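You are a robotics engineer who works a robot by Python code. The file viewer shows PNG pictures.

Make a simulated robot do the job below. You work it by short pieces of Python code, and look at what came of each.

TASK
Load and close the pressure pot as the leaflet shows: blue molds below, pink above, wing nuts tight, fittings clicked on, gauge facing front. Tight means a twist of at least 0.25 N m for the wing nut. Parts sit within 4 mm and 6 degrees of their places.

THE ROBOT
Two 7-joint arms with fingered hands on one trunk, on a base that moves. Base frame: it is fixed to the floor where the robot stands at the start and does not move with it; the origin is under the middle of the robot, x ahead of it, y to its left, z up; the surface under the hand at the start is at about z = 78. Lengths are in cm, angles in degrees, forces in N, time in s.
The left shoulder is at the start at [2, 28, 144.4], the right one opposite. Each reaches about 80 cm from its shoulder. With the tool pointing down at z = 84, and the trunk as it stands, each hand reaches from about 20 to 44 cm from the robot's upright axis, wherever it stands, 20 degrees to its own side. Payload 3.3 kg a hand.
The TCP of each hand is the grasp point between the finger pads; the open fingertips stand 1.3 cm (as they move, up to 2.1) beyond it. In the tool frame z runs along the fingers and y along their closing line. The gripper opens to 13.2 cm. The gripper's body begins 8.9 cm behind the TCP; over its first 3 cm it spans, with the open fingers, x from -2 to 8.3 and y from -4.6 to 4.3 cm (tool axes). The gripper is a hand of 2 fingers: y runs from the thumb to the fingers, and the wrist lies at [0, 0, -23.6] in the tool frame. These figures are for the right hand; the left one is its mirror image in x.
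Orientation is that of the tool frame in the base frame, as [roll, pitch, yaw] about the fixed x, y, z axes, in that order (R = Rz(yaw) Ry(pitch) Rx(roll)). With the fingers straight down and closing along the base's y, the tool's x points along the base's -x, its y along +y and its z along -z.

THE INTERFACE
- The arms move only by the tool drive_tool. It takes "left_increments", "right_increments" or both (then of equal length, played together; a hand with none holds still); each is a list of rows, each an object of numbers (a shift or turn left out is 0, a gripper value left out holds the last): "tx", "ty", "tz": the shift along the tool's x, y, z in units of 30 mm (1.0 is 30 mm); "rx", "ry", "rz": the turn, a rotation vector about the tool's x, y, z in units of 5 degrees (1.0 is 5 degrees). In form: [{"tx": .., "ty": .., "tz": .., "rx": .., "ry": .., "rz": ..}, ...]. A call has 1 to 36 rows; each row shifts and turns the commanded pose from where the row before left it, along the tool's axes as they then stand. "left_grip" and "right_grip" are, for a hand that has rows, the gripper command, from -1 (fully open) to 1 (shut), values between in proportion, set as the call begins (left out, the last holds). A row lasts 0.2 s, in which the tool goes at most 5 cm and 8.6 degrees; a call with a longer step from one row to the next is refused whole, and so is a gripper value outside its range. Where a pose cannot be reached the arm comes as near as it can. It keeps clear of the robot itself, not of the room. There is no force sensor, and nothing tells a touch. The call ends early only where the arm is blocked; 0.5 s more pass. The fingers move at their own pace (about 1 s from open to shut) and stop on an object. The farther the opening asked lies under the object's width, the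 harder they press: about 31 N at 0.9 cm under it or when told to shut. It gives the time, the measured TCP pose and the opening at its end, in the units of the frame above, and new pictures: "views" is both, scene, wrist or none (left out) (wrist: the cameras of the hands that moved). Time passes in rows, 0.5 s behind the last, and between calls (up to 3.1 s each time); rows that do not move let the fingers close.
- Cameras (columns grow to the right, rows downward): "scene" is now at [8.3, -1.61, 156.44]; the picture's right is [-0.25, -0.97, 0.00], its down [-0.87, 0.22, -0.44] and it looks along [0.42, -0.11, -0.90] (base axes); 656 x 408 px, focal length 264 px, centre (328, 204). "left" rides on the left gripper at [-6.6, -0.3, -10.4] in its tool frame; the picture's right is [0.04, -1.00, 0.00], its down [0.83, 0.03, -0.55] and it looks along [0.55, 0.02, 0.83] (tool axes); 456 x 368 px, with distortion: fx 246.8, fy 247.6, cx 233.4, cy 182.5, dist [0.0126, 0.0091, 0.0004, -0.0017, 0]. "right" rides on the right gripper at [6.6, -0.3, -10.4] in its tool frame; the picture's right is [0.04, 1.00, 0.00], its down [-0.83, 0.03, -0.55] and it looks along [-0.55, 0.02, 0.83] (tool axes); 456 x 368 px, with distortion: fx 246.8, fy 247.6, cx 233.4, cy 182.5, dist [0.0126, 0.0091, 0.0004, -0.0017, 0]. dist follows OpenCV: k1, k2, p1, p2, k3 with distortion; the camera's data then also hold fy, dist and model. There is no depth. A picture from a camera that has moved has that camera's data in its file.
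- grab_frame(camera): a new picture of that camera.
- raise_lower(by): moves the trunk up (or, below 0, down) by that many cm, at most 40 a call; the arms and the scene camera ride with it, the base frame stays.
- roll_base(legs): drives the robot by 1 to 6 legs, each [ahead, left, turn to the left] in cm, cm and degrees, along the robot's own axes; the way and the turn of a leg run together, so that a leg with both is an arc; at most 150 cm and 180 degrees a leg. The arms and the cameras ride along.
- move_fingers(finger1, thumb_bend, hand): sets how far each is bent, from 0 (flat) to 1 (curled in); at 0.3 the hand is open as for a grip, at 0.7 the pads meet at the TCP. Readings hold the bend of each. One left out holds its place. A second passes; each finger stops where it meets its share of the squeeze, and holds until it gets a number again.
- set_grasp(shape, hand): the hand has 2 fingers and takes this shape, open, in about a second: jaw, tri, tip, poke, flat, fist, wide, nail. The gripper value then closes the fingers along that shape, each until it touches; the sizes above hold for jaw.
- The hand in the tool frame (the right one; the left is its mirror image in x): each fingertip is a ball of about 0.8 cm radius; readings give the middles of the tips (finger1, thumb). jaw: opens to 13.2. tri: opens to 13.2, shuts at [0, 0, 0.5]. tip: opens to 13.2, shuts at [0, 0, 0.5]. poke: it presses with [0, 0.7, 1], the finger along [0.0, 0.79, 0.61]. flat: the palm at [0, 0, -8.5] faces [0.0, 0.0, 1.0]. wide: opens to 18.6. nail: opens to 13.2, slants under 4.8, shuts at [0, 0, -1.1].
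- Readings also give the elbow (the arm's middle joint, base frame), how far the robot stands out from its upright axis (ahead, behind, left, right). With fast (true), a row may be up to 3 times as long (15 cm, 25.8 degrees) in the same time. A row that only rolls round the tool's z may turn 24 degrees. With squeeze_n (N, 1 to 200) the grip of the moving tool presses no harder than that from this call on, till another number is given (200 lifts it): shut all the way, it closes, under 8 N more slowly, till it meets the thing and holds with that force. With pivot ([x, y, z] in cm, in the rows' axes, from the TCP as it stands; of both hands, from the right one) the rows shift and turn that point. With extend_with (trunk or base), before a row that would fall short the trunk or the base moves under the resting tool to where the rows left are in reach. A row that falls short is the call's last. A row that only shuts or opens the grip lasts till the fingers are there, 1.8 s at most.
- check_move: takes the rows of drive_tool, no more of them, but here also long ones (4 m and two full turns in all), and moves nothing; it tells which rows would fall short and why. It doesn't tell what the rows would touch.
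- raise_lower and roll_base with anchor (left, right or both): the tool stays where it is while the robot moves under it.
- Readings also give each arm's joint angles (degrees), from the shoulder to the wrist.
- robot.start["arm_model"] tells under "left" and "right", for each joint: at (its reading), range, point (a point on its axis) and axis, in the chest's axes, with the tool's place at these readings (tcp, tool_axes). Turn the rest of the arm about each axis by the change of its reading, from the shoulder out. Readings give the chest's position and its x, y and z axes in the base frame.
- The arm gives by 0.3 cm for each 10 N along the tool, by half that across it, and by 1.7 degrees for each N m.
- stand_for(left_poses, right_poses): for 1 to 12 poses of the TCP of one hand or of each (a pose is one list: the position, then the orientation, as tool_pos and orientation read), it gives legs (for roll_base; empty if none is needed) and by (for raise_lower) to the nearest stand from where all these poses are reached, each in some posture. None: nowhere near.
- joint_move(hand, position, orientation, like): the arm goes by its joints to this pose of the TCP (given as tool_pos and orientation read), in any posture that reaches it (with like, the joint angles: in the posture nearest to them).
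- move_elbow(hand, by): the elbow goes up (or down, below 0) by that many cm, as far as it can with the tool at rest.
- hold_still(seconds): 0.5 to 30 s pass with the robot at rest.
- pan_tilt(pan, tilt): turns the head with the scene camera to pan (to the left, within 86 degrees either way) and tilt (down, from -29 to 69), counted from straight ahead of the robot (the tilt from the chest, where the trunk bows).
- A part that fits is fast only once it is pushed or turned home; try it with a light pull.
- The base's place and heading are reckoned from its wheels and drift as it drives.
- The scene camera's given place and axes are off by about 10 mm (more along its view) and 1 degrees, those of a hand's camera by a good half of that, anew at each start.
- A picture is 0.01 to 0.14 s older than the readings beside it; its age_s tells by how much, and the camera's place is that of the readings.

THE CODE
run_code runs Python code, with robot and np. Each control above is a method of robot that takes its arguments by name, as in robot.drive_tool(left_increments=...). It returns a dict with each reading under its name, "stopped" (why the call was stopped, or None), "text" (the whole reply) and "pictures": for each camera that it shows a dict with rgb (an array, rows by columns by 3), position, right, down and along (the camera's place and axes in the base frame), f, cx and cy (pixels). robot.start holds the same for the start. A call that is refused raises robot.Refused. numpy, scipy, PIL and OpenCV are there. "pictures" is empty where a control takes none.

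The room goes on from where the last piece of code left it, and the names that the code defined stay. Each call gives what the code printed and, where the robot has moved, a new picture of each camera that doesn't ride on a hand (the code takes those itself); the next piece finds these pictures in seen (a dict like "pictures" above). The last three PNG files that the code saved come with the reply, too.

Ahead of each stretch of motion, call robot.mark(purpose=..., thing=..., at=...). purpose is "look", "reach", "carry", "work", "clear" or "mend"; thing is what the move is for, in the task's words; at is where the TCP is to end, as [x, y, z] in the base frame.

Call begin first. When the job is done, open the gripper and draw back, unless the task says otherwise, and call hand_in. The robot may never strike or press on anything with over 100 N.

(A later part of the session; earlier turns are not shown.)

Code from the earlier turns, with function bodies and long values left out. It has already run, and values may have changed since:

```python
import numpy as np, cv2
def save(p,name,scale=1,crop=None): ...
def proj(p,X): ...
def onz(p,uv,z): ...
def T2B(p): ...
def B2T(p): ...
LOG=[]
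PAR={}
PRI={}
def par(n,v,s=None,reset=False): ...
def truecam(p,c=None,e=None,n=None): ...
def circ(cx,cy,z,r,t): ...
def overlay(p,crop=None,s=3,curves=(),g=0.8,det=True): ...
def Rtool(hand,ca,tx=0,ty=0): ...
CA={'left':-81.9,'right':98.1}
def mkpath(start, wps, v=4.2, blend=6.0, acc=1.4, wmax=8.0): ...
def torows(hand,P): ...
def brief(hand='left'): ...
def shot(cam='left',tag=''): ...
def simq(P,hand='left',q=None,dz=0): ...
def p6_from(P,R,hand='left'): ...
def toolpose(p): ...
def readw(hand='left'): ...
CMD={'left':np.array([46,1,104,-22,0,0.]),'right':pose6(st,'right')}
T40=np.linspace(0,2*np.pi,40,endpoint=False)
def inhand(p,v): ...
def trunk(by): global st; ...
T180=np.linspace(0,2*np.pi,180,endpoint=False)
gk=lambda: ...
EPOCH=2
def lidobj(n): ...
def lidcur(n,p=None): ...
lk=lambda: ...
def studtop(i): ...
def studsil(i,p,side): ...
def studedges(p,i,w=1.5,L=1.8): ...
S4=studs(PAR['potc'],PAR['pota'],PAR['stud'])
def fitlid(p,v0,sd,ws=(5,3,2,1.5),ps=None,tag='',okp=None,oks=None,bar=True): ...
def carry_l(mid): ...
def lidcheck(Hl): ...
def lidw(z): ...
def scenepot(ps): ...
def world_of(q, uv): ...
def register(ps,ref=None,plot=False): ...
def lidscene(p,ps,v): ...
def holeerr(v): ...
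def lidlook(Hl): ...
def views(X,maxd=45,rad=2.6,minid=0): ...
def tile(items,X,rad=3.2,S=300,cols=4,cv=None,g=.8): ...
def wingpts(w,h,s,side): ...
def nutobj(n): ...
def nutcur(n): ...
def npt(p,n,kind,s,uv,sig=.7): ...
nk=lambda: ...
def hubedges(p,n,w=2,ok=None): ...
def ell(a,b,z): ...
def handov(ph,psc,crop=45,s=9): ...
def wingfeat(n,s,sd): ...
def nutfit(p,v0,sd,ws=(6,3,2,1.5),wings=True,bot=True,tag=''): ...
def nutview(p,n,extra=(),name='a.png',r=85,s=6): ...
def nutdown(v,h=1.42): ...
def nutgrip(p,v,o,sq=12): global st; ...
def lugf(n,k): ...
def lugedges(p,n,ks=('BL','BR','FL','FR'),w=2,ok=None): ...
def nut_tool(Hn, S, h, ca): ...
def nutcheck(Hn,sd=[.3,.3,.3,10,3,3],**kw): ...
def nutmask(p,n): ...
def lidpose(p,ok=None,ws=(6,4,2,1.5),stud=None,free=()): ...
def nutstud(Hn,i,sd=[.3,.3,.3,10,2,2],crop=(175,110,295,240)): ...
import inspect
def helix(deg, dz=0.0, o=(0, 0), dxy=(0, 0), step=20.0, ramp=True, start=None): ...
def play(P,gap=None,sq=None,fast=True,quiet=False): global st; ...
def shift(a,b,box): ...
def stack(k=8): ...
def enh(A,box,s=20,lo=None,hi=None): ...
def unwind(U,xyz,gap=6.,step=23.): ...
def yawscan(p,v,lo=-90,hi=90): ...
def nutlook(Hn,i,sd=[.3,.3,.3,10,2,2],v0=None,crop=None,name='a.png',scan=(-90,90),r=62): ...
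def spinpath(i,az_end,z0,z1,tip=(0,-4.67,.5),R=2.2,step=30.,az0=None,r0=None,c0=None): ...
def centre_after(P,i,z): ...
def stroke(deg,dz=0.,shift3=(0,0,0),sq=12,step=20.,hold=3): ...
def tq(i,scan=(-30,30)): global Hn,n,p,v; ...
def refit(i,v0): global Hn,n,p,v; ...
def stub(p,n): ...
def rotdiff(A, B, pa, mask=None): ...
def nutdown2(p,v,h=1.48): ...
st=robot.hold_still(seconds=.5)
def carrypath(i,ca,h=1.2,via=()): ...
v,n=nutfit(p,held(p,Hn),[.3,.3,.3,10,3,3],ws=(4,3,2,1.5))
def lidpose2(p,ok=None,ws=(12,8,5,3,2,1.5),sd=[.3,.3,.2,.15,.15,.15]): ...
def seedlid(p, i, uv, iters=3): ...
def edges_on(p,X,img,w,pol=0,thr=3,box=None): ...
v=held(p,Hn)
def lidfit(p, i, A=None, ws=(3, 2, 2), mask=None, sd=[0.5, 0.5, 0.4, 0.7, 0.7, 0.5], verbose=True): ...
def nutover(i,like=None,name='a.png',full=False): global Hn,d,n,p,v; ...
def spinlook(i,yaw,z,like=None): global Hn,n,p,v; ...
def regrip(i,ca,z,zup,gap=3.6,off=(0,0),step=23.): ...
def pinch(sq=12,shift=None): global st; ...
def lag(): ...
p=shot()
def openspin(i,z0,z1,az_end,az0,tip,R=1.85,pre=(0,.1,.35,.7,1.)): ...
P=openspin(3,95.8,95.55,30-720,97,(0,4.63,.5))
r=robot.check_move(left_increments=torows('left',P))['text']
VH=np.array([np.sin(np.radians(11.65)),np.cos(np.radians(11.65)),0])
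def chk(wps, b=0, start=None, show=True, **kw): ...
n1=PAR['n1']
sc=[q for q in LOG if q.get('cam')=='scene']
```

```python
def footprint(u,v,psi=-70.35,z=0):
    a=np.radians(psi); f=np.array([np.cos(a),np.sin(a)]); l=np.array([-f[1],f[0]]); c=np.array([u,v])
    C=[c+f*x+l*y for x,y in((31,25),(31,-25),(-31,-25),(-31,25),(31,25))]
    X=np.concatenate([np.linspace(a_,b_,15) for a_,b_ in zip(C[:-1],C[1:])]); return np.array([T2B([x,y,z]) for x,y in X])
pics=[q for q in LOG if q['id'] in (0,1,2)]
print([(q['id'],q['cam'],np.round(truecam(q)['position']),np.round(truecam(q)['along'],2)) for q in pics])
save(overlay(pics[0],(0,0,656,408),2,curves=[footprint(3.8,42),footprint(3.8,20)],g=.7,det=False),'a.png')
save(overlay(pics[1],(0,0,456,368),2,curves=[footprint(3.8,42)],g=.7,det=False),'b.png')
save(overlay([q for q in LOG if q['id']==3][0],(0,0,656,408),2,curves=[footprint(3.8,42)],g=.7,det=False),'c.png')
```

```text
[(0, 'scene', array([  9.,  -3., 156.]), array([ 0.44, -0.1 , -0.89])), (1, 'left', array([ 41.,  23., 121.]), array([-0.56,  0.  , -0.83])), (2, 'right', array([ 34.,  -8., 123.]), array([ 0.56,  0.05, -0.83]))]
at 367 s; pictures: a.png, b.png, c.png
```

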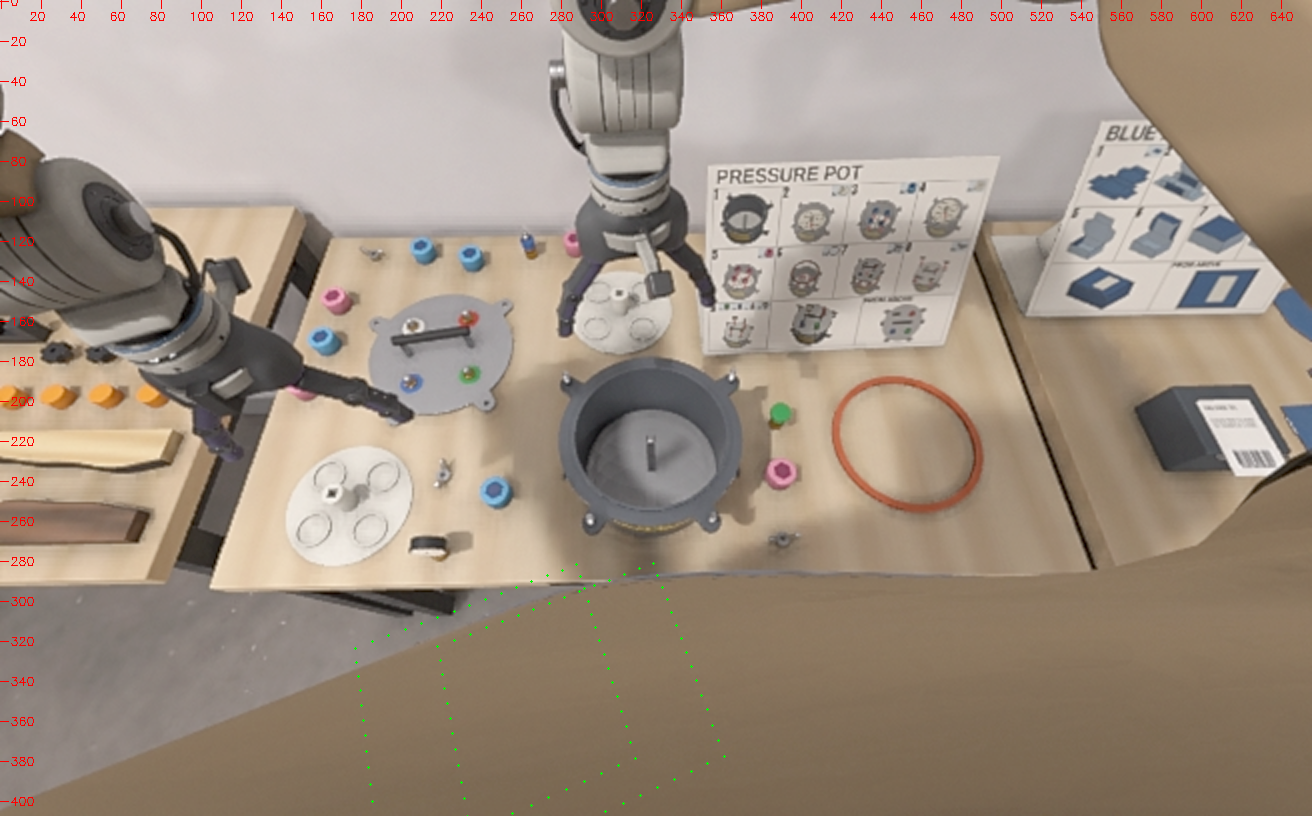

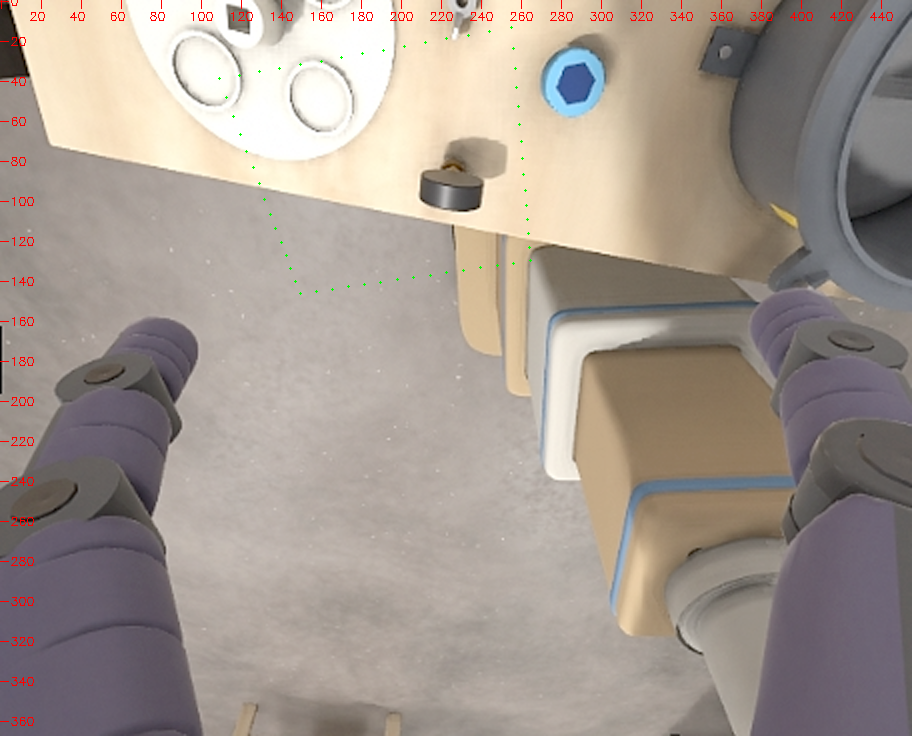

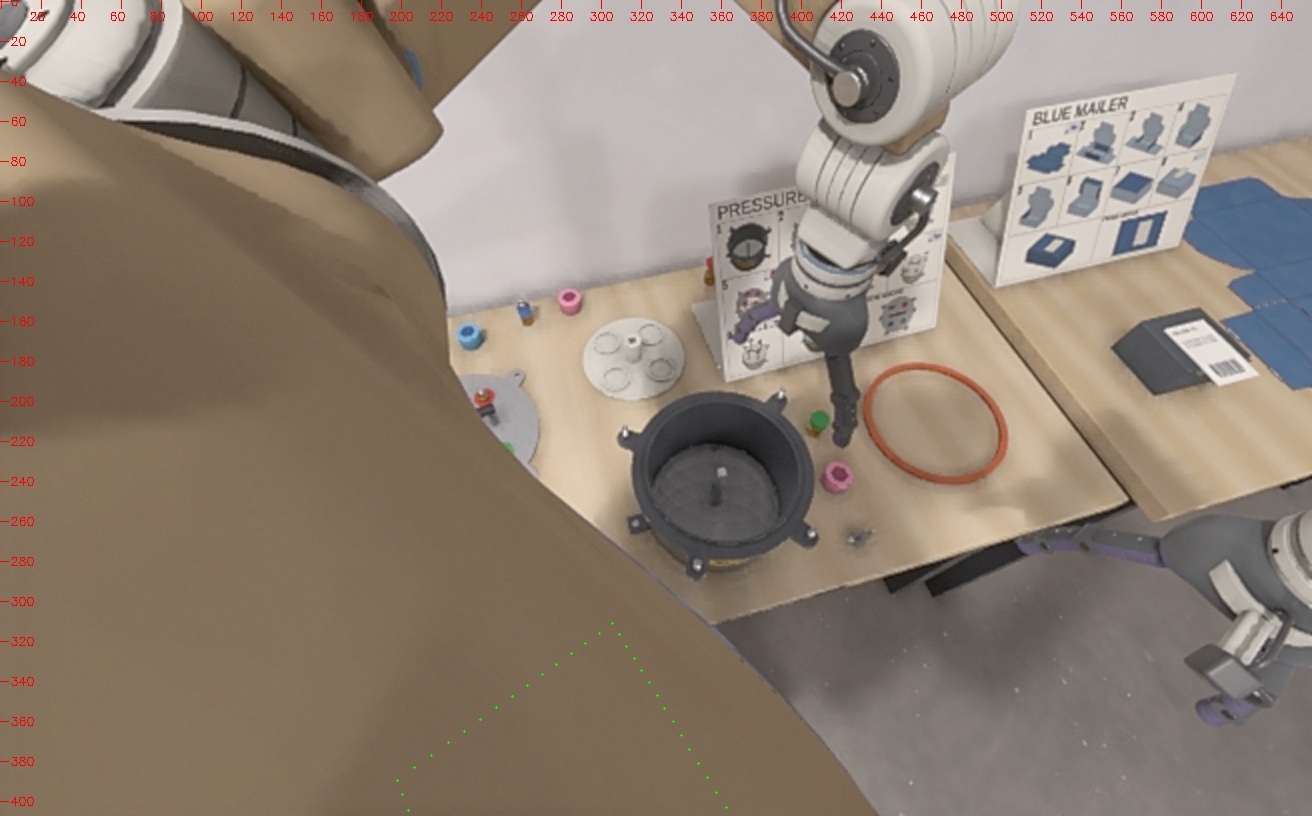

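```python
q0_,q1_=pics[0],pics[1]
for uv in [(226,306),(226,297),(205,306),(152,297)]:
    print('foot',uv,[np.round(B2T(onz(q0_,uv,z)),1) for z in (0,4,40,70)])
for uv in [(228,115),(232,170),(248,177),(253,125),(256,195)]:
    print('base',uv,[np.round(onz(q1_,uv,z),1) for z in (5,20,35)])
q3=[q for q in LOG if q['id']==3][0]
for uv in [(447,295),(466,297),(510,265)]: print('right foot',uv,[np.round(B2T(onz(q3,uv,z)),1) for z in (0,4)])
for uv in [(105,294),(165,119),(82,291),(150,104)]: print('table corner',np.round(B2T(onz(q0_,uv,78.1)),1))
save(overlay(q0_,(90,240,270,340),7,curves=[],g=.5,det=False),'a.png')
print(robot.start['text'][:1500])
```

```text
foot (226, 306) [array([24.1, 55.7,  0. ]), array([23.7, 54.3,  4. ]), array([20.1, 41.5, 40. ]), array([17.1, 30.8, 70. ])]
foot (226, 297) [array([28.9, 56.2,  0. ]), array([28.4, 54.8,  4. ]), array([23.7, 41.9, 40. ]), array([19.7, 31.1, 70. ])]
foot (205, 306) [array([24.7, 67.3,  0. ]), array([24.3, 65.6,  4. ]), array([20.5, 50.1, 40. ]), array([17.4, 37.2, 70. ])]
foot (152, 297) [array([30.9, 97.8,  0. ]), array([30.3, 95.3,  4. ]), array([25.2, 72.8, 40. ]), array([20.9, 54.1, 70. ])]
base (228, 115) [array([ 2.5, 25.8,  5. ]), array([ 7.5, 25.2, 20. ]), array([12.5, 24.7, 35. ])]
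base (232, 170) [array([-28.3,  25.2,   5. ]), array([-19.4,  24.7,  20. ]), array([-10.5,  24.3,  35. ])]
base (248, 177) [array([-33.2,  16.4,   5. ]), array([-23.7,  17.1,  20. ]), array([-14.1,  17.7,  35. ])]
base (253, 125) [array([-3. , 13.7,  5. ]), array([ 2.7, 14.7, 20. ]), array([ 8.4, 15.7, 35. ])]
base (256, 195) [array([-46. ,  11.8,   5. ]), array([-34.8,  13. ,  20. ]), array([-23.6,  14.3,  35. ])]
right foot (447, 295) [array([ 23.1, -56.7,   0. ]), array([ 22.8, -54.8,   4. ])]
right foot (466, 297) [array([ 19.2, -66.6,   0. ]), array([ 19.1, -64.5,   4. ])]
right foot (510, 265) [array([  28.9, -101.8,    0. ]), array([ 28.4, -98.7,   4. ])]
table corner [21.2 62.5 78.1]
table corner [86.2 59.8 78.1]
table corner [22.3 69.2 78.1]
table corner [94.6 67.6 78.1]
time_s: 0.0
left_tool_pos: [34.54, 21.93, 111.89]
left_orientation: [-180.0, 0.0, -180.0]
left_finger_gap: 13.2
left_shape: jaw
left_bend: [0.3, 0.3]
left_fingertips: [[-0.02, 7.36, 0.47], [0.02, -7.48, 0.52]]
left_joint angles: [105.7, 28.1, -117.2, 114.5, -66.5, 4.5, -95.9]
left_elbow: [28.51, 39.47, 150.34]
right_tool_pos: [39.9, -9.23, 112.74]
right_orientation: [-179.9, 0.0, -180.0]
right_finger_gap: 13.21
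right_shape: jaw
right_bend: [0.3, 0.3]
right_fingertips: [[0.01, 7.39, 0.44], [0.0, -7.4, 0.51]]
right_joint angles: [99.0, 3.8, -107.3, 83.8, -74.3, 10.5, 80.0]
right_elbow: [30.76, -27.38, 148.24]
trunk travel left (down, up): [-72.5, 3.6]
robot x, y, heading: [-0.01, 0.26, -0.1]
stands out: [43.9, 28.0, 46.4, 34.1]
chest position: [0.54, 0.19, 144.35]
chest axes: [[1.0, 0.0, -0.0043], [0.0, 1.0, -0.0007], [0.0043, 0.0007, 1.0]]
head pan, tilt: [-14.5, 63.9]
at 367 s; pictures: a.png
```

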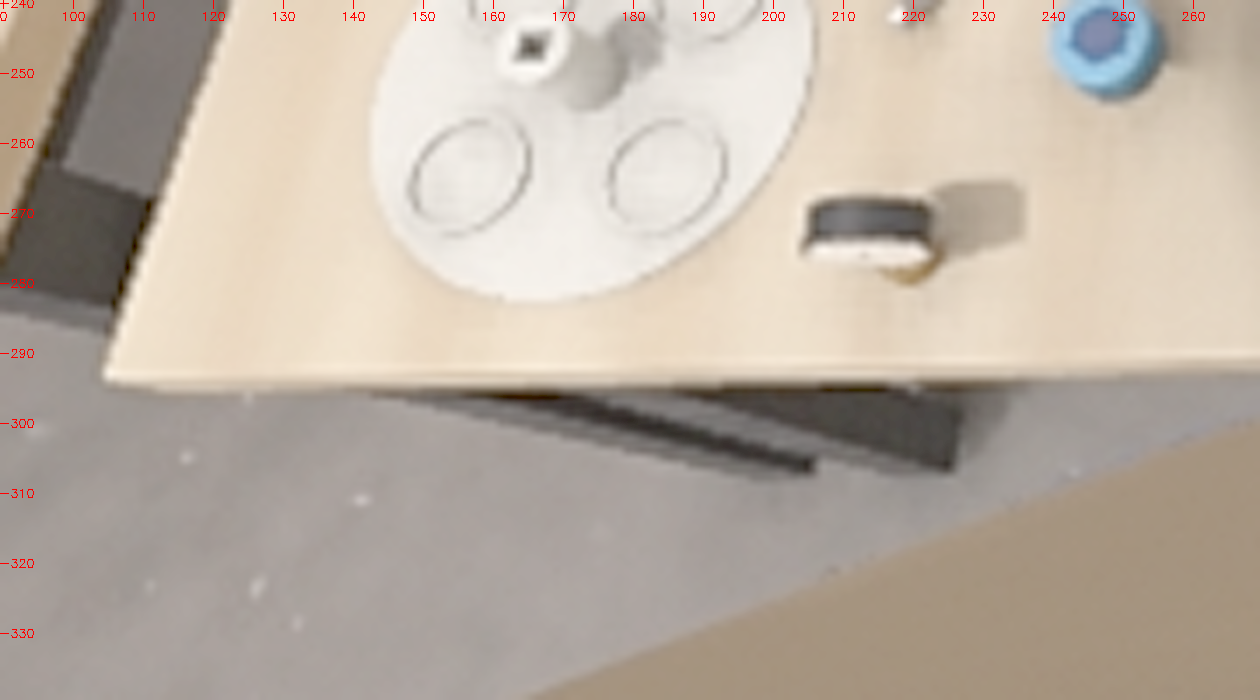

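```python
def chk(wps,b=0,dz=0,**kw):
    W=[np.r_[np.array(w[:3])-b*VH-[0,0,dz],w[3:]] for w in wps]; P=np.array([CMD['left']]+W); Pd=[P[0]]
    for a,c in zip(P[:-1],P[1:]):
        k=int(np.ceil(max(np.linalg.norm(c[:3]-a[:3])/10,abs(c[3]-a[3])/60,1))); Pd+=[a+(c-a)*j/k for j in range(1,k+1)]
    t=robot.check_move(left_increments=torows('left',np.array(Pd)))['text'].split('\n')[0]
    P=mkpath(CMD['left'],W,blend=2,wmax=15); Q=simq(P)
    print('b',b,'dz',dz,len(Pd)-1,t[:200],'\n    q end',np.round(Q[-1,4:11]),'err',np.round(Q[:,11].max(),2),'elbow',np.round(Q[-1,13:16]),'qmin',np.round(Q[:,4:11].min(0)),'qmax',np.round(Q[:,4:11].max(0))); return Q
for b,dz in ((16,7),(16,10),(12,10)):
    w=[np.r_[np.array([26,-17,99+dz])+b*VH,20,0,0],np.r_[42,12,99,80,0,0],np.r_[n1[:2],88,130,0,0],np.r_[n1[:2],79.5,135,0,0]]
    chk(w,b,dz)
    w+=[np.r_[n1[:2],86,135,0,0],np.r_[34,12,97,130,0,0],np.r_[S4[2][:2],98,130,0,0],np.r_[S4[2][:2],94.6,100,0,0]]
    chk(w,b,dz)
```

```text
b 16 dz 7 6 every row is in reach 
    q end [  36.   42. -135.   95.   -2.  -41.   70.] err 0.0 elbow [ 53.   1. 118.] qmin [  36.   13. -139.   95.  -59.  -52.    7.] qmax [  97.   54. -123.  134.   -2.   -9.   70.]
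b 16 dz 7 12 every row is in reach 
    q end [  74.   10. -123.  103.  -58.  -23.   92.] err 0.0 elbow [ 41. -16. 129.] qmin [  39.   10. -139.  101.  -67.  -54.    7.] qmax [  97.   54. -117.  134.   -3.   -9.  131.]
b 16 dz 10 7 every row is in reach 
    q end [  32.   39. -133.   85.   -2.  -37.   70.] err 0.0 elbow [ 52.   2. 116.] qmin [  32.   13. -138.   85.  -59.  -49.    7.] qmax [  96.   51. -123.  129.   -2.  -10.   70.]
b 16 dz 10 13 every row is in reach 
    q end [  68.   11. -120.   96.  -57.  -25.   85.] err 0.0 elbow [ 41. -15. 125.] qmin [  36.   11. -138.   94.  -67.  -51.    7.] qmax [  96.   51. -113.  129.   -2.  -10.  122.]
b 12 dz 10 7 every row is in reach 
    q end [  26.   41. -133.   85.    6.  -37.   64.] err 0.0 elbow [ 52.   5. 116.] qmin [  26.   13. -141.   85.  -59.  -52.    7.] qmax [  96.   56. -123.  134.    8.  -10.   64.]
b 12 dz 10 13 every row is in reach 
    q end [  64.   15. -119.  104.  -60.  -32.   89.] err 0.0 elbow [ 42. -14. 124.] qmin [  29.   13. -141.   92.  -70.  -57.    7.] qmax [  97.   56. -113.  134.    8.  -10.  127.]
at 367 s; pictures: scene
```

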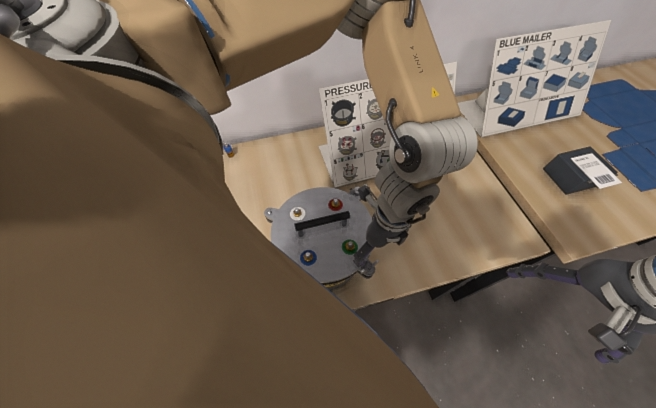

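```python
print(PAR['ep1'],PAR['ep2'],PRI['ep2'],EPOCH)
robot.mark(purpose='clear',thing='wing nut',at=[float(CMD['left'][0]),float(CMD['left'][1]),102.5])
trunk(7)
robot.mark(purpose='reach',thing='wing nut',at=[42.3,22.9,79.4])
c_before=readw()
st=robot.roll_base(legs=[[-15.06,5.41,0]]); print(st['stopped'],st['robot x, y, heading'],st['time_s'])
EPOCH=3; par('ep3',PAR['ep2'].copy(),PRI['ep2'][1],reset=True)
CMD['left']=readw().copy(); CMD['left'][3]=c_before[3]+(CMD['left'][3]-c_before[3]+180)%360-180; CA['left']=CMD['left'][3]; print(c_before,CMD['left'])
p=shot(); save(overlay(p,(0,0,456,368),2,curves=[f(T180) for f in lidobj('lidp').values()]+[circ(*S4[i],.29,T40[::4]) for i in range(4)],g=.8,det=False),'a.png')
```

```text
[0. 0. 0.] [-0.03 -0.08  0.03] (array([0., 0., 0.]), array([0.5, 0.5, 0.7])) 2
t=368.7 left [ 25.99 -16.68 102.66   7.7    0.     0.  ] gap 7.66 tips [[0.04, 4.61, 0.52], [0.03, -4.64, 0.27]] q [78.4, 20.1, -105.2, 114.8, -77.1, -18.1, 3.7] elbow [45.01, -15.65, 138.15] chest z 144.53 
   trunk moved 6.8300000000000125 chest [6.12, 7.86, 144.53] [[0.1424, -0.9898, -0.0042], [0.9898, 0.1424, -0.0006], [0.0012, -0.004, 1.0]] read-cmd [0.1  0.05 0.11 0.23 0.   0.  ] right [2.31, -32.29, 112.65]
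None [9.04, 24.31, -82.0] 370.5
[ 25.97 -16.76 102.66   7.73   0.     0.  ] [ 29.38  -0.98 102.74   7.83  -0.11   0.09]
at 371 s; pictures: scene, a.png
```

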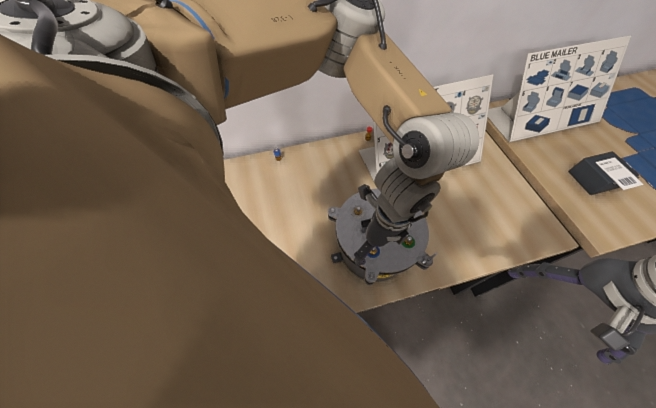

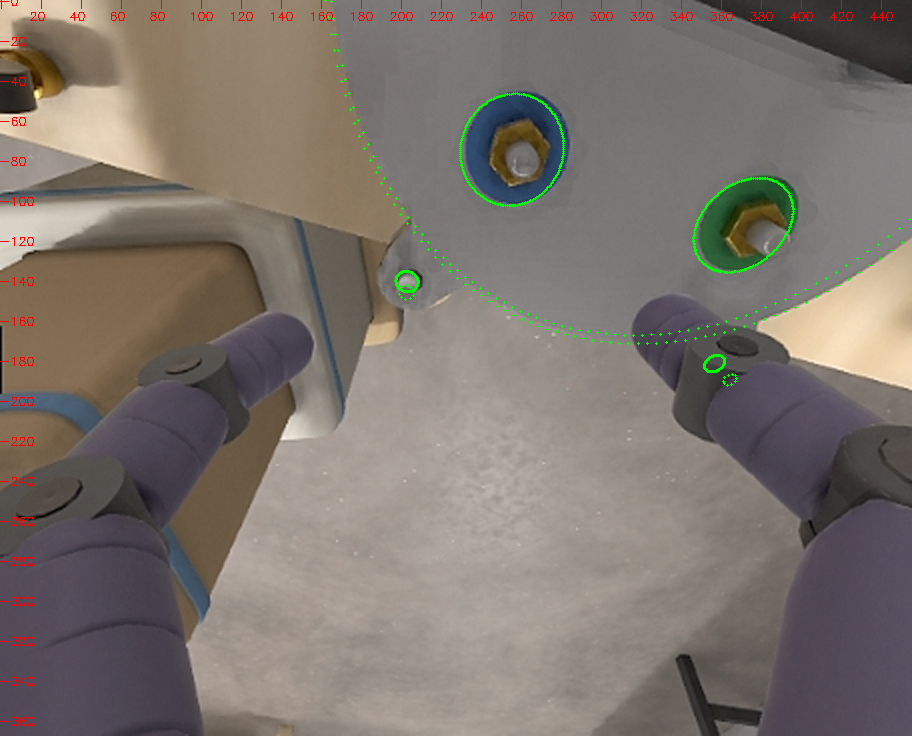

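```python
A=stack(6); q=dict(p); q['rgb']=A.astype(np.uint8)
lidfit(p,2,A=A,ws=(4,3,2,2)); print(p6_from(*toolpose(p)))
cv=[lugf('lidp','FL')(np.linspace(-1.5,1.5,24)),lidobj('lidp')['hFL'](T40[::2]),lidobj('lidp')['rim'](T180),circ(*S4[2],.29,T40[::2])]
I=overlay(q,(178,112,234,166),16,curves=cv,g=.8,det=False); save(I,'a.png'); save(overlay(q,(178,112,234,166),16,curves=[],g=.8,det=False),'b.png')
```

```text
lidfit [51, 115, 18, 29] [-0.25 -0.08  0.03  0.41 -0.18 -0.07] med 0.15970599617350023
[ 29.24  -0.85 102.59   7.73  -0.43   0.29]
at 371 s; pictures: a.png, b.png
```

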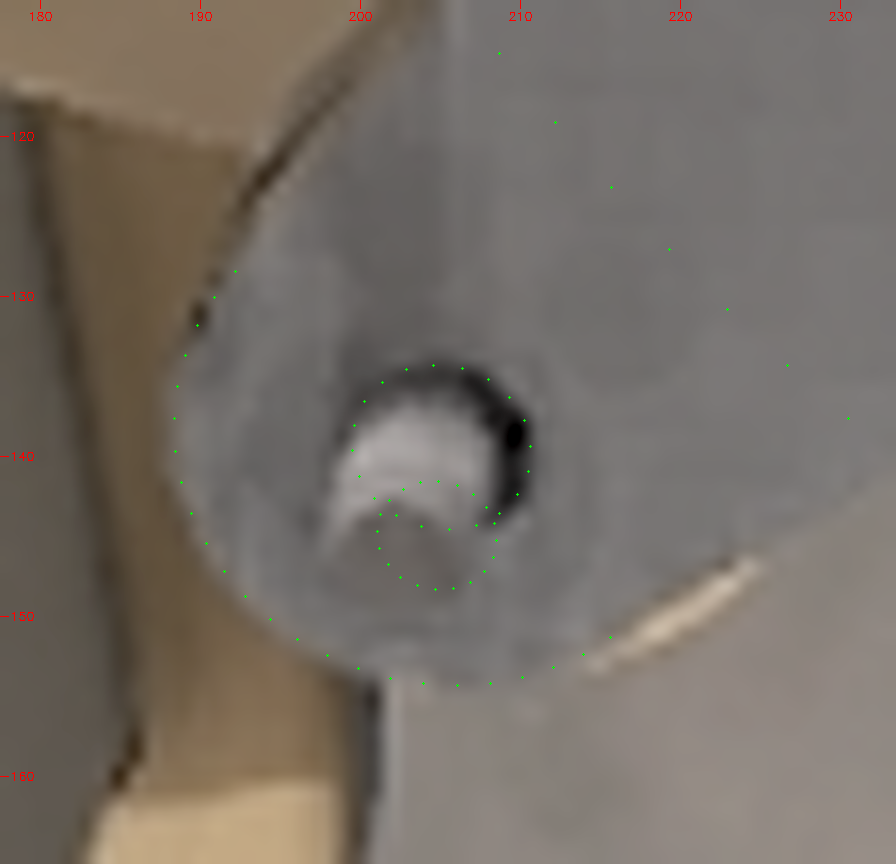

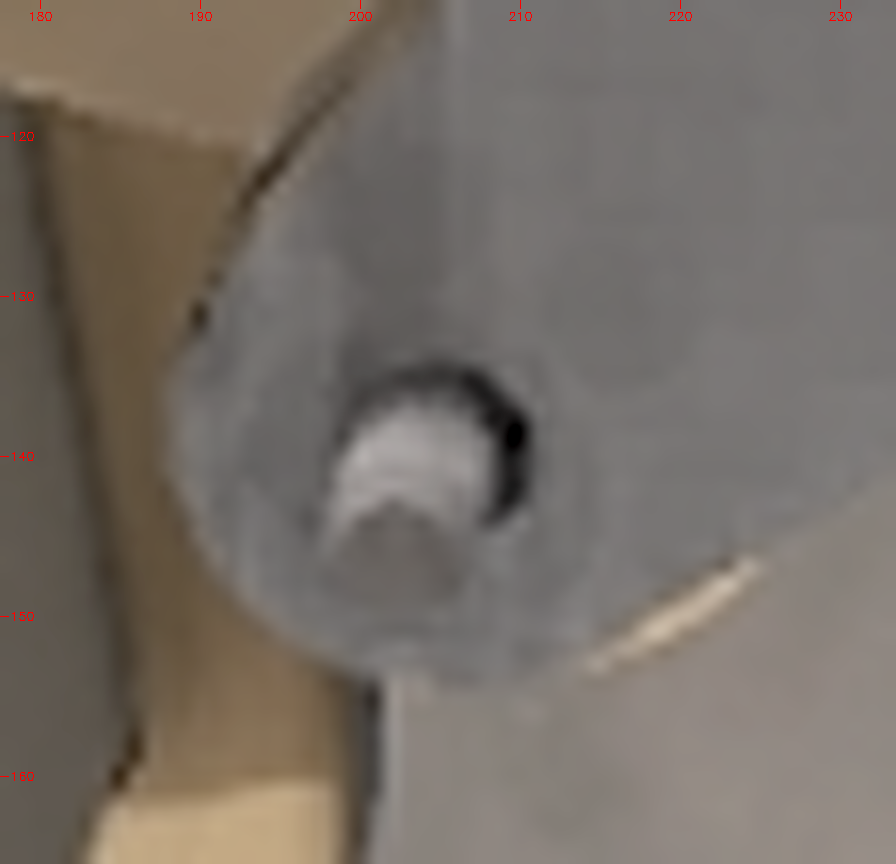

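```python
x=onz(p,(202.2,146.3),94.44); print(x,S4[2]); S4[2][:2]=x[:2]
wps=[np.r_[38,9,100.5,70,0,0],np.r_[42.2,21,92,128,0,0],np.r_[n1[0],n1[1],86,143,0,0],(np.r_[n1[0],n1[1],83.4,145,0,0],2.)]
P=mkpath(CMD['left'],wps,v=4.2,blend=4.,wmax=14); r=robot.check_move(left_increments=torows('left',P))['text']; print(len(P),r); assert 'every row' in r
play(P,gap=3.6,sq=200); print(st['left_joint angles'])
def nuthover(v0):
    global p,v,n
    p=shot(); v0=v0.copy(); v0[2]=77.95
    v,n=nutfit(p,v0,[1,1,.3,10,.01,.01],ws=(10,6,3,2),wings=False); v[3]=yawscan(p,v,-40,40)[0]
    v,n=nutfit(p,v,[1,1,.3,4,.01,.01],ws=(2,1.5,1.5),tag='a'); print(v,'in hand',inhand(p,v)[0],'seen-cmd',p6_from(*toolpose(p))-CMD['left']); nutview(p,n,r=50,s=8)
nuthover(n1)
save(overlay(p,(0,0,456,368),2,curves=[],g=.8,det=False),'b.png')
```

```text
[26.91  1.34 94.44] [26.63  1.16 94.44]
14 every row is in reach
left fingertips at the last pose, as now bent (base frame): [[39.6, 19.1, 82.8], [44.9, 26.7, 82.9]]
rows 13 t 3.1 stopped None gap 3.66 q7 69.5 read-cmd [-0.04 -0.13 -0.13 -0.17  0.08 -0.06]
[30.3, 53.2, -120.5, 106.5, -7.1, -47.8, 69.5]
[ 42.09  23.07  78.16 -14.42  -0.     0.  ] in hand [-0.36 -0.14  5.22] seen-cmd [-0.04 -0.15 -0.02 -0.27  0.11 -0.08]
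at 374 s; pictures: scene, a.png, b.png
```

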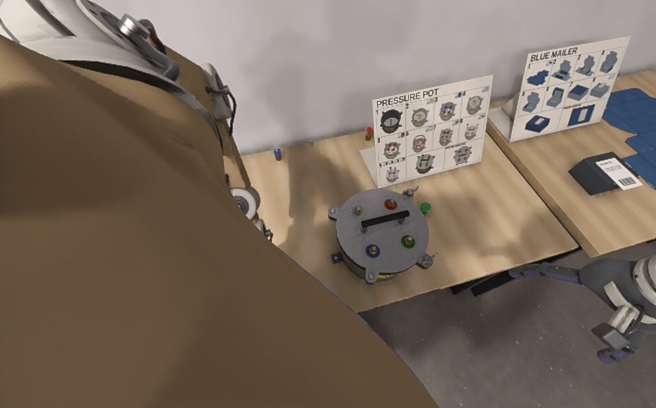

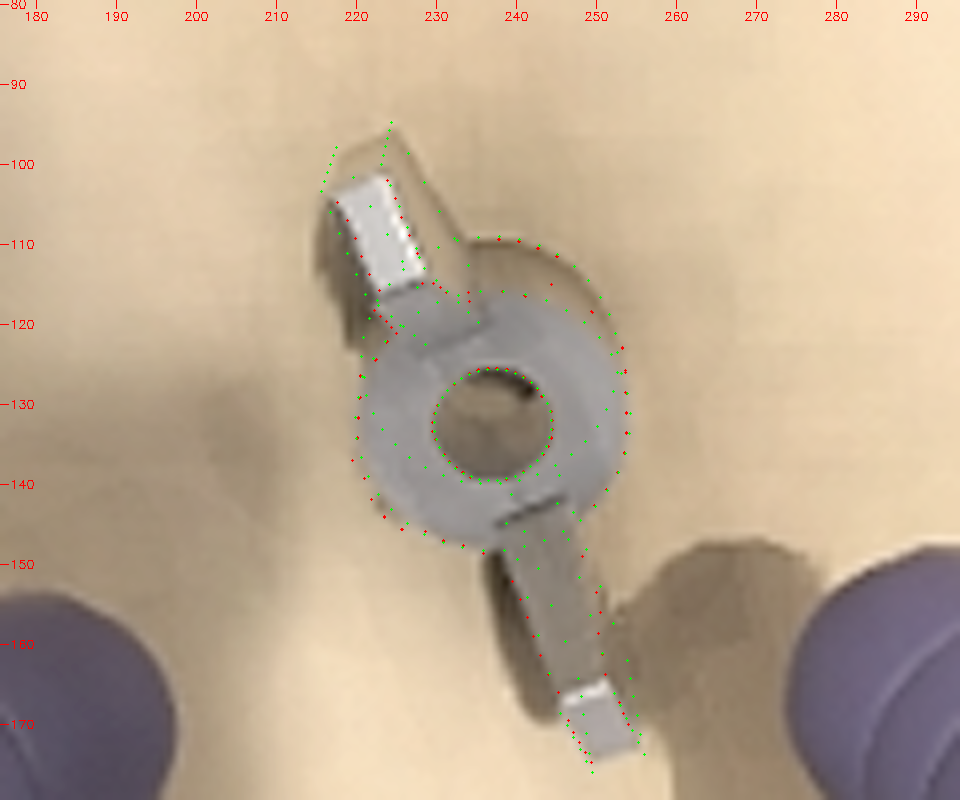

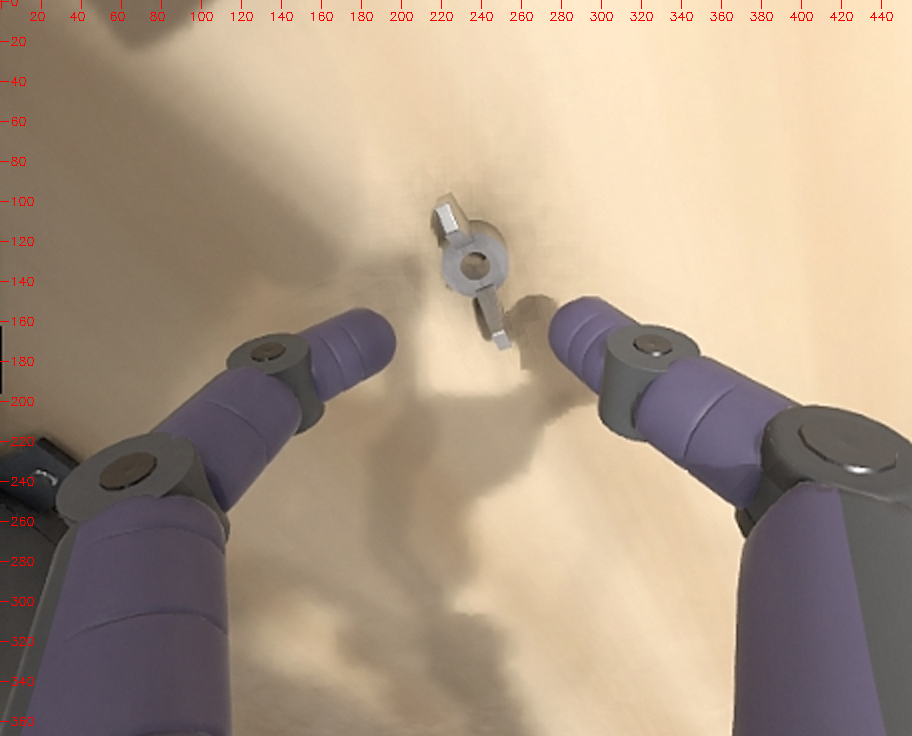

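```python
pFL=[q for q in LOG if q['cam']=='left'][-2]; x=onz(truecam(pFL),(202.2,146.3),94.44); print(pFL['id'],x,proj(truecam(pFL),x)); S4[2][:2]=x[:2]
c_=truecam(p)['position']; v[:3]=c_+(v[:3]-c_)*(78.02-c_[2])/(v[2]-c_[2])
p,v,n,o=nutdown2(p,v,h=1.42); nutview(p,n,r=55,s=8)
```

```text
188 [26.5   1.36 94.44] [202.2 146.3]
   rows 4 read-cmd [-0.25 -0.04 -0.14 -0.27  0.08 -0.06]
nut [ 42.26  23.05  77.93 -14.12   0.    -0.  ] in hand [ 0.12 -0.03  1.49] read-cmd [-0.25 -0.04 -0.14 -0.27  0.08 -0.06]
at 375 s; pictures: scene, a.png
```

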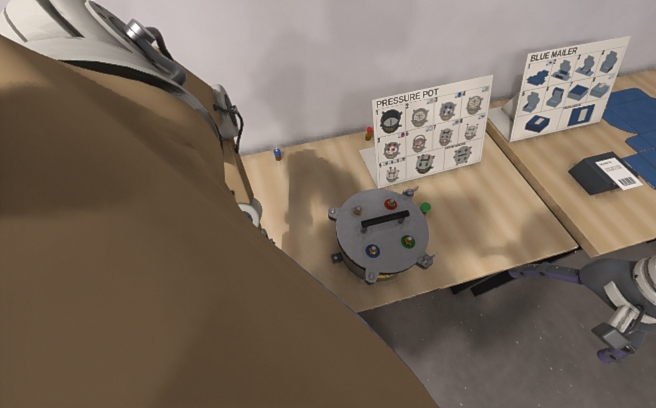

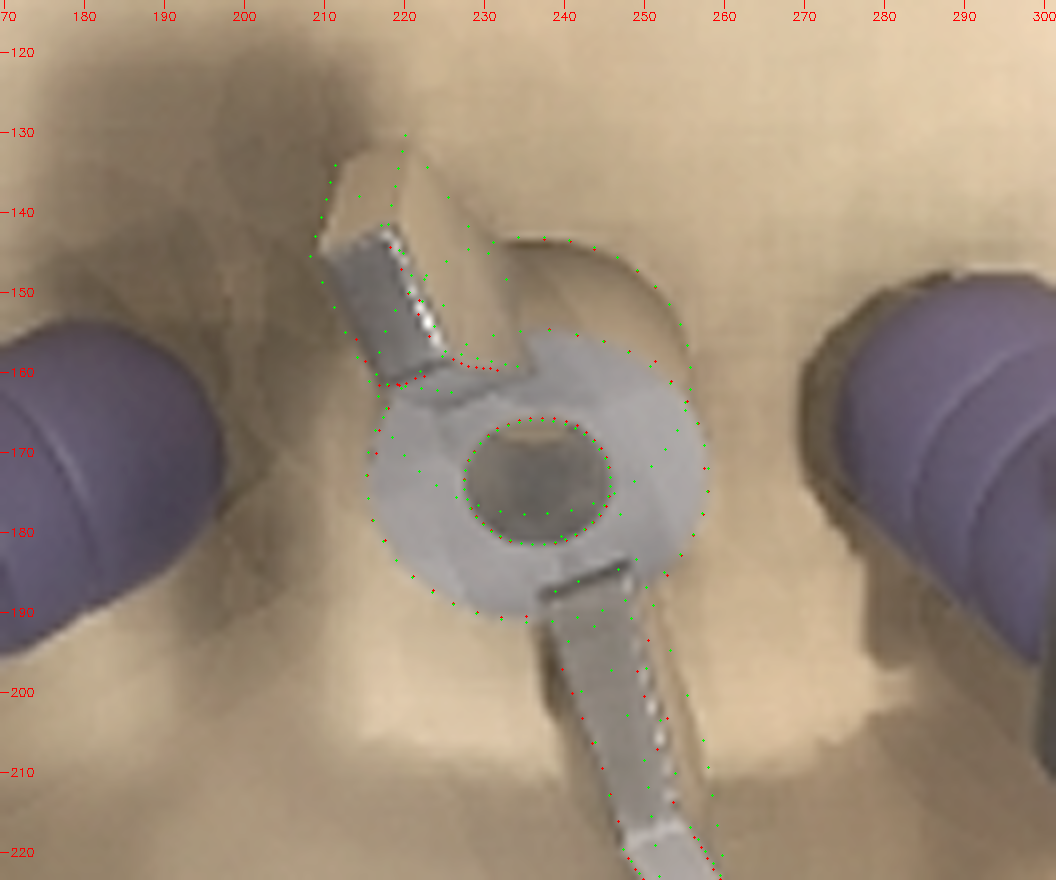

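```python
R_=Rtool('left',CMD['left'][3]); pinch(12,R_@np.array([.1,0,.04]))
st=robot.hold_still(seconds=.5); brief()
p=shot(); v,n=nutfit(p,v,[1,1,.25,8,2,2],ws=(6,3,2),wings=False); v[3]=yawscan(p,v,-40,40)[0]; v,n=nutfit(p,v,[.3,.3,.25,4,2,2],ws=(2,1.5),tag='a'); Hn=inhand(p,v); print('nut',v,'in hand',Hn[0],np.degrees(Hn[1][:2,2])); nutview(p,n,r=55,s=8)
c=CMD['left'].copy()
wps=carrypath(2,150,h=1.0,via=[np.r_[40,19,88,146,0,0],np.r_[34,11,97.5,148,0,0]])
P=mkpath(c,wps,v=4.2,blend=2.5,wmax=8); print(np.round(P,1)); print(robot.check_move(left_increments=torows('left',P))['text']); print(np.round(simq(P)[-1],1))
```

```text
pinch gap 2.01 375.5
t=376.1 left [ 42.13  23.21  79.41 144.7    0.08  -0.06] gap 1.56 tips [[-0.08, 1.59, 0.46], [0.01, -1.46, 0.35]] q [26.4, 47.6, -119.6, 95.5, -4.6, -42.9, 69.1] elbow [57.84, 20.81, 124.63] chest z 144.63 
nut [ 42.1   22.84  78.02 -14.06   0.07   1.54] in hand [-0.01  0.14  1.47] [ 1.29 -0.93]
[[ 42.2  23.1  79.4 145.    0.    0. ]
 [ 42.2  23.   80.6 145.    0.    0. ]
 [ 41.6  21.9  82.9 145.3   0.    0. ]
 [ 40.5  20.   86.2 145.8   0.    0. ]
 [ 39.1  17.8  89.5 146.3   0.    0. ]
 [ 37.2  15.3  92.4 146.9   0.    0. ]
 [ 35.4  12.9  95.3 147.5   0.    0. ]
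 [ 33.3  10.1  97.4 148.2   0.    0. ]
 [ 30.7   6.7  97.8 148.9   0.    0. ]
 [ 28.3   3.7  98.  149.5   0.    0. ]
 [ 26.8   1.7  97.9 149.9   0.    0. ]
 [ 26.6   1.5  96.9 150.    0.    0. ]]
every row is in reach
left fingertips at the last pose, as now bent (base frame): [[25.7, 0.1, 96.4], [27.2, 2.7, 96.4]]
[  26.6    1.5   96.9  150.    63.9   15.9 -101.5  105.3  -78.5  -29.1  140.7    0.     0.    46.2    1.8  131.6]
at 376 s; pictures: scene, a.png
```

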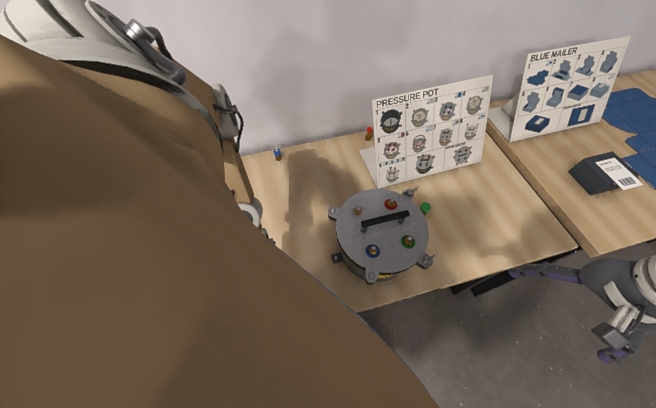

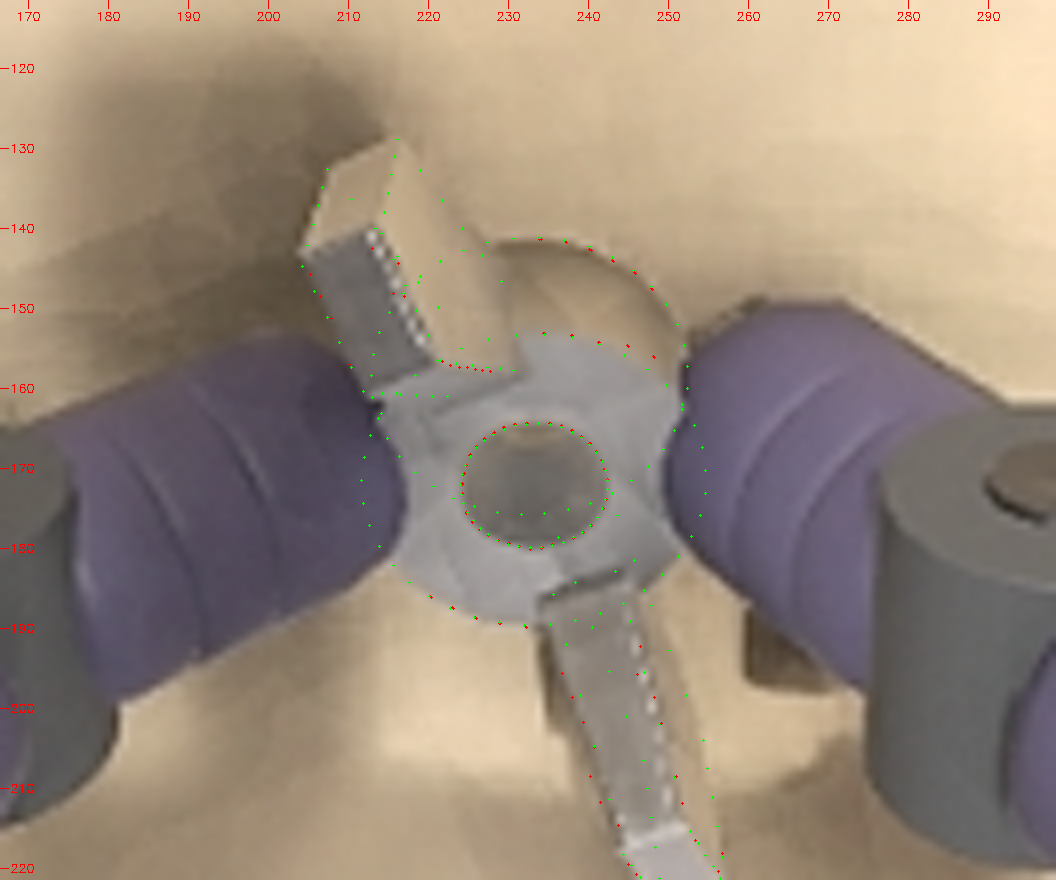

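```python
wps=carrypath(2,150,h=.7,via=[np.r_[40,19,88,146,0,0],np.r_[34,11,97.5,148,0,0]])
P=mkpath(c,wps,v=4.2,blend=2.5,wmax=8)
robot.mark(purpose='carry',thing='wing nut',at=[float(S4[2][0]),float(S4[2][1]),94.9])
play(P,fast=False); print(st['left_joint angles'])
nutover(2,full=True); print(CMD['left'])
```

```text
rows 11 t 2.7 stopped None gap 1.6 q7 145.0 read-cmd [-0.34 -0.13  0.07 -0.17 -0.04  0.14]
[70.6, 13.3, -111.2, 107.6, -70.8, -25.8, 145.0]
  lidfit [47, 100, 26, 0] [ 0.08  0.34 -0.27 -1.22  0.04 -0.03] med 0.24348249168964994
stud-nut [ 0.38  0.06 -1.13] tilt [2.05 2.66] in hand [-0.13  0.15  1.37] [1.93 0.35] wing -21.7 seen [ 26.34   1.34  96.94 149.68   0.77   1.17]
[ 26.58   1.48  96.6  150.     0.     0.  ]
at 379 s; pictures: scene, a.png, b.png
```

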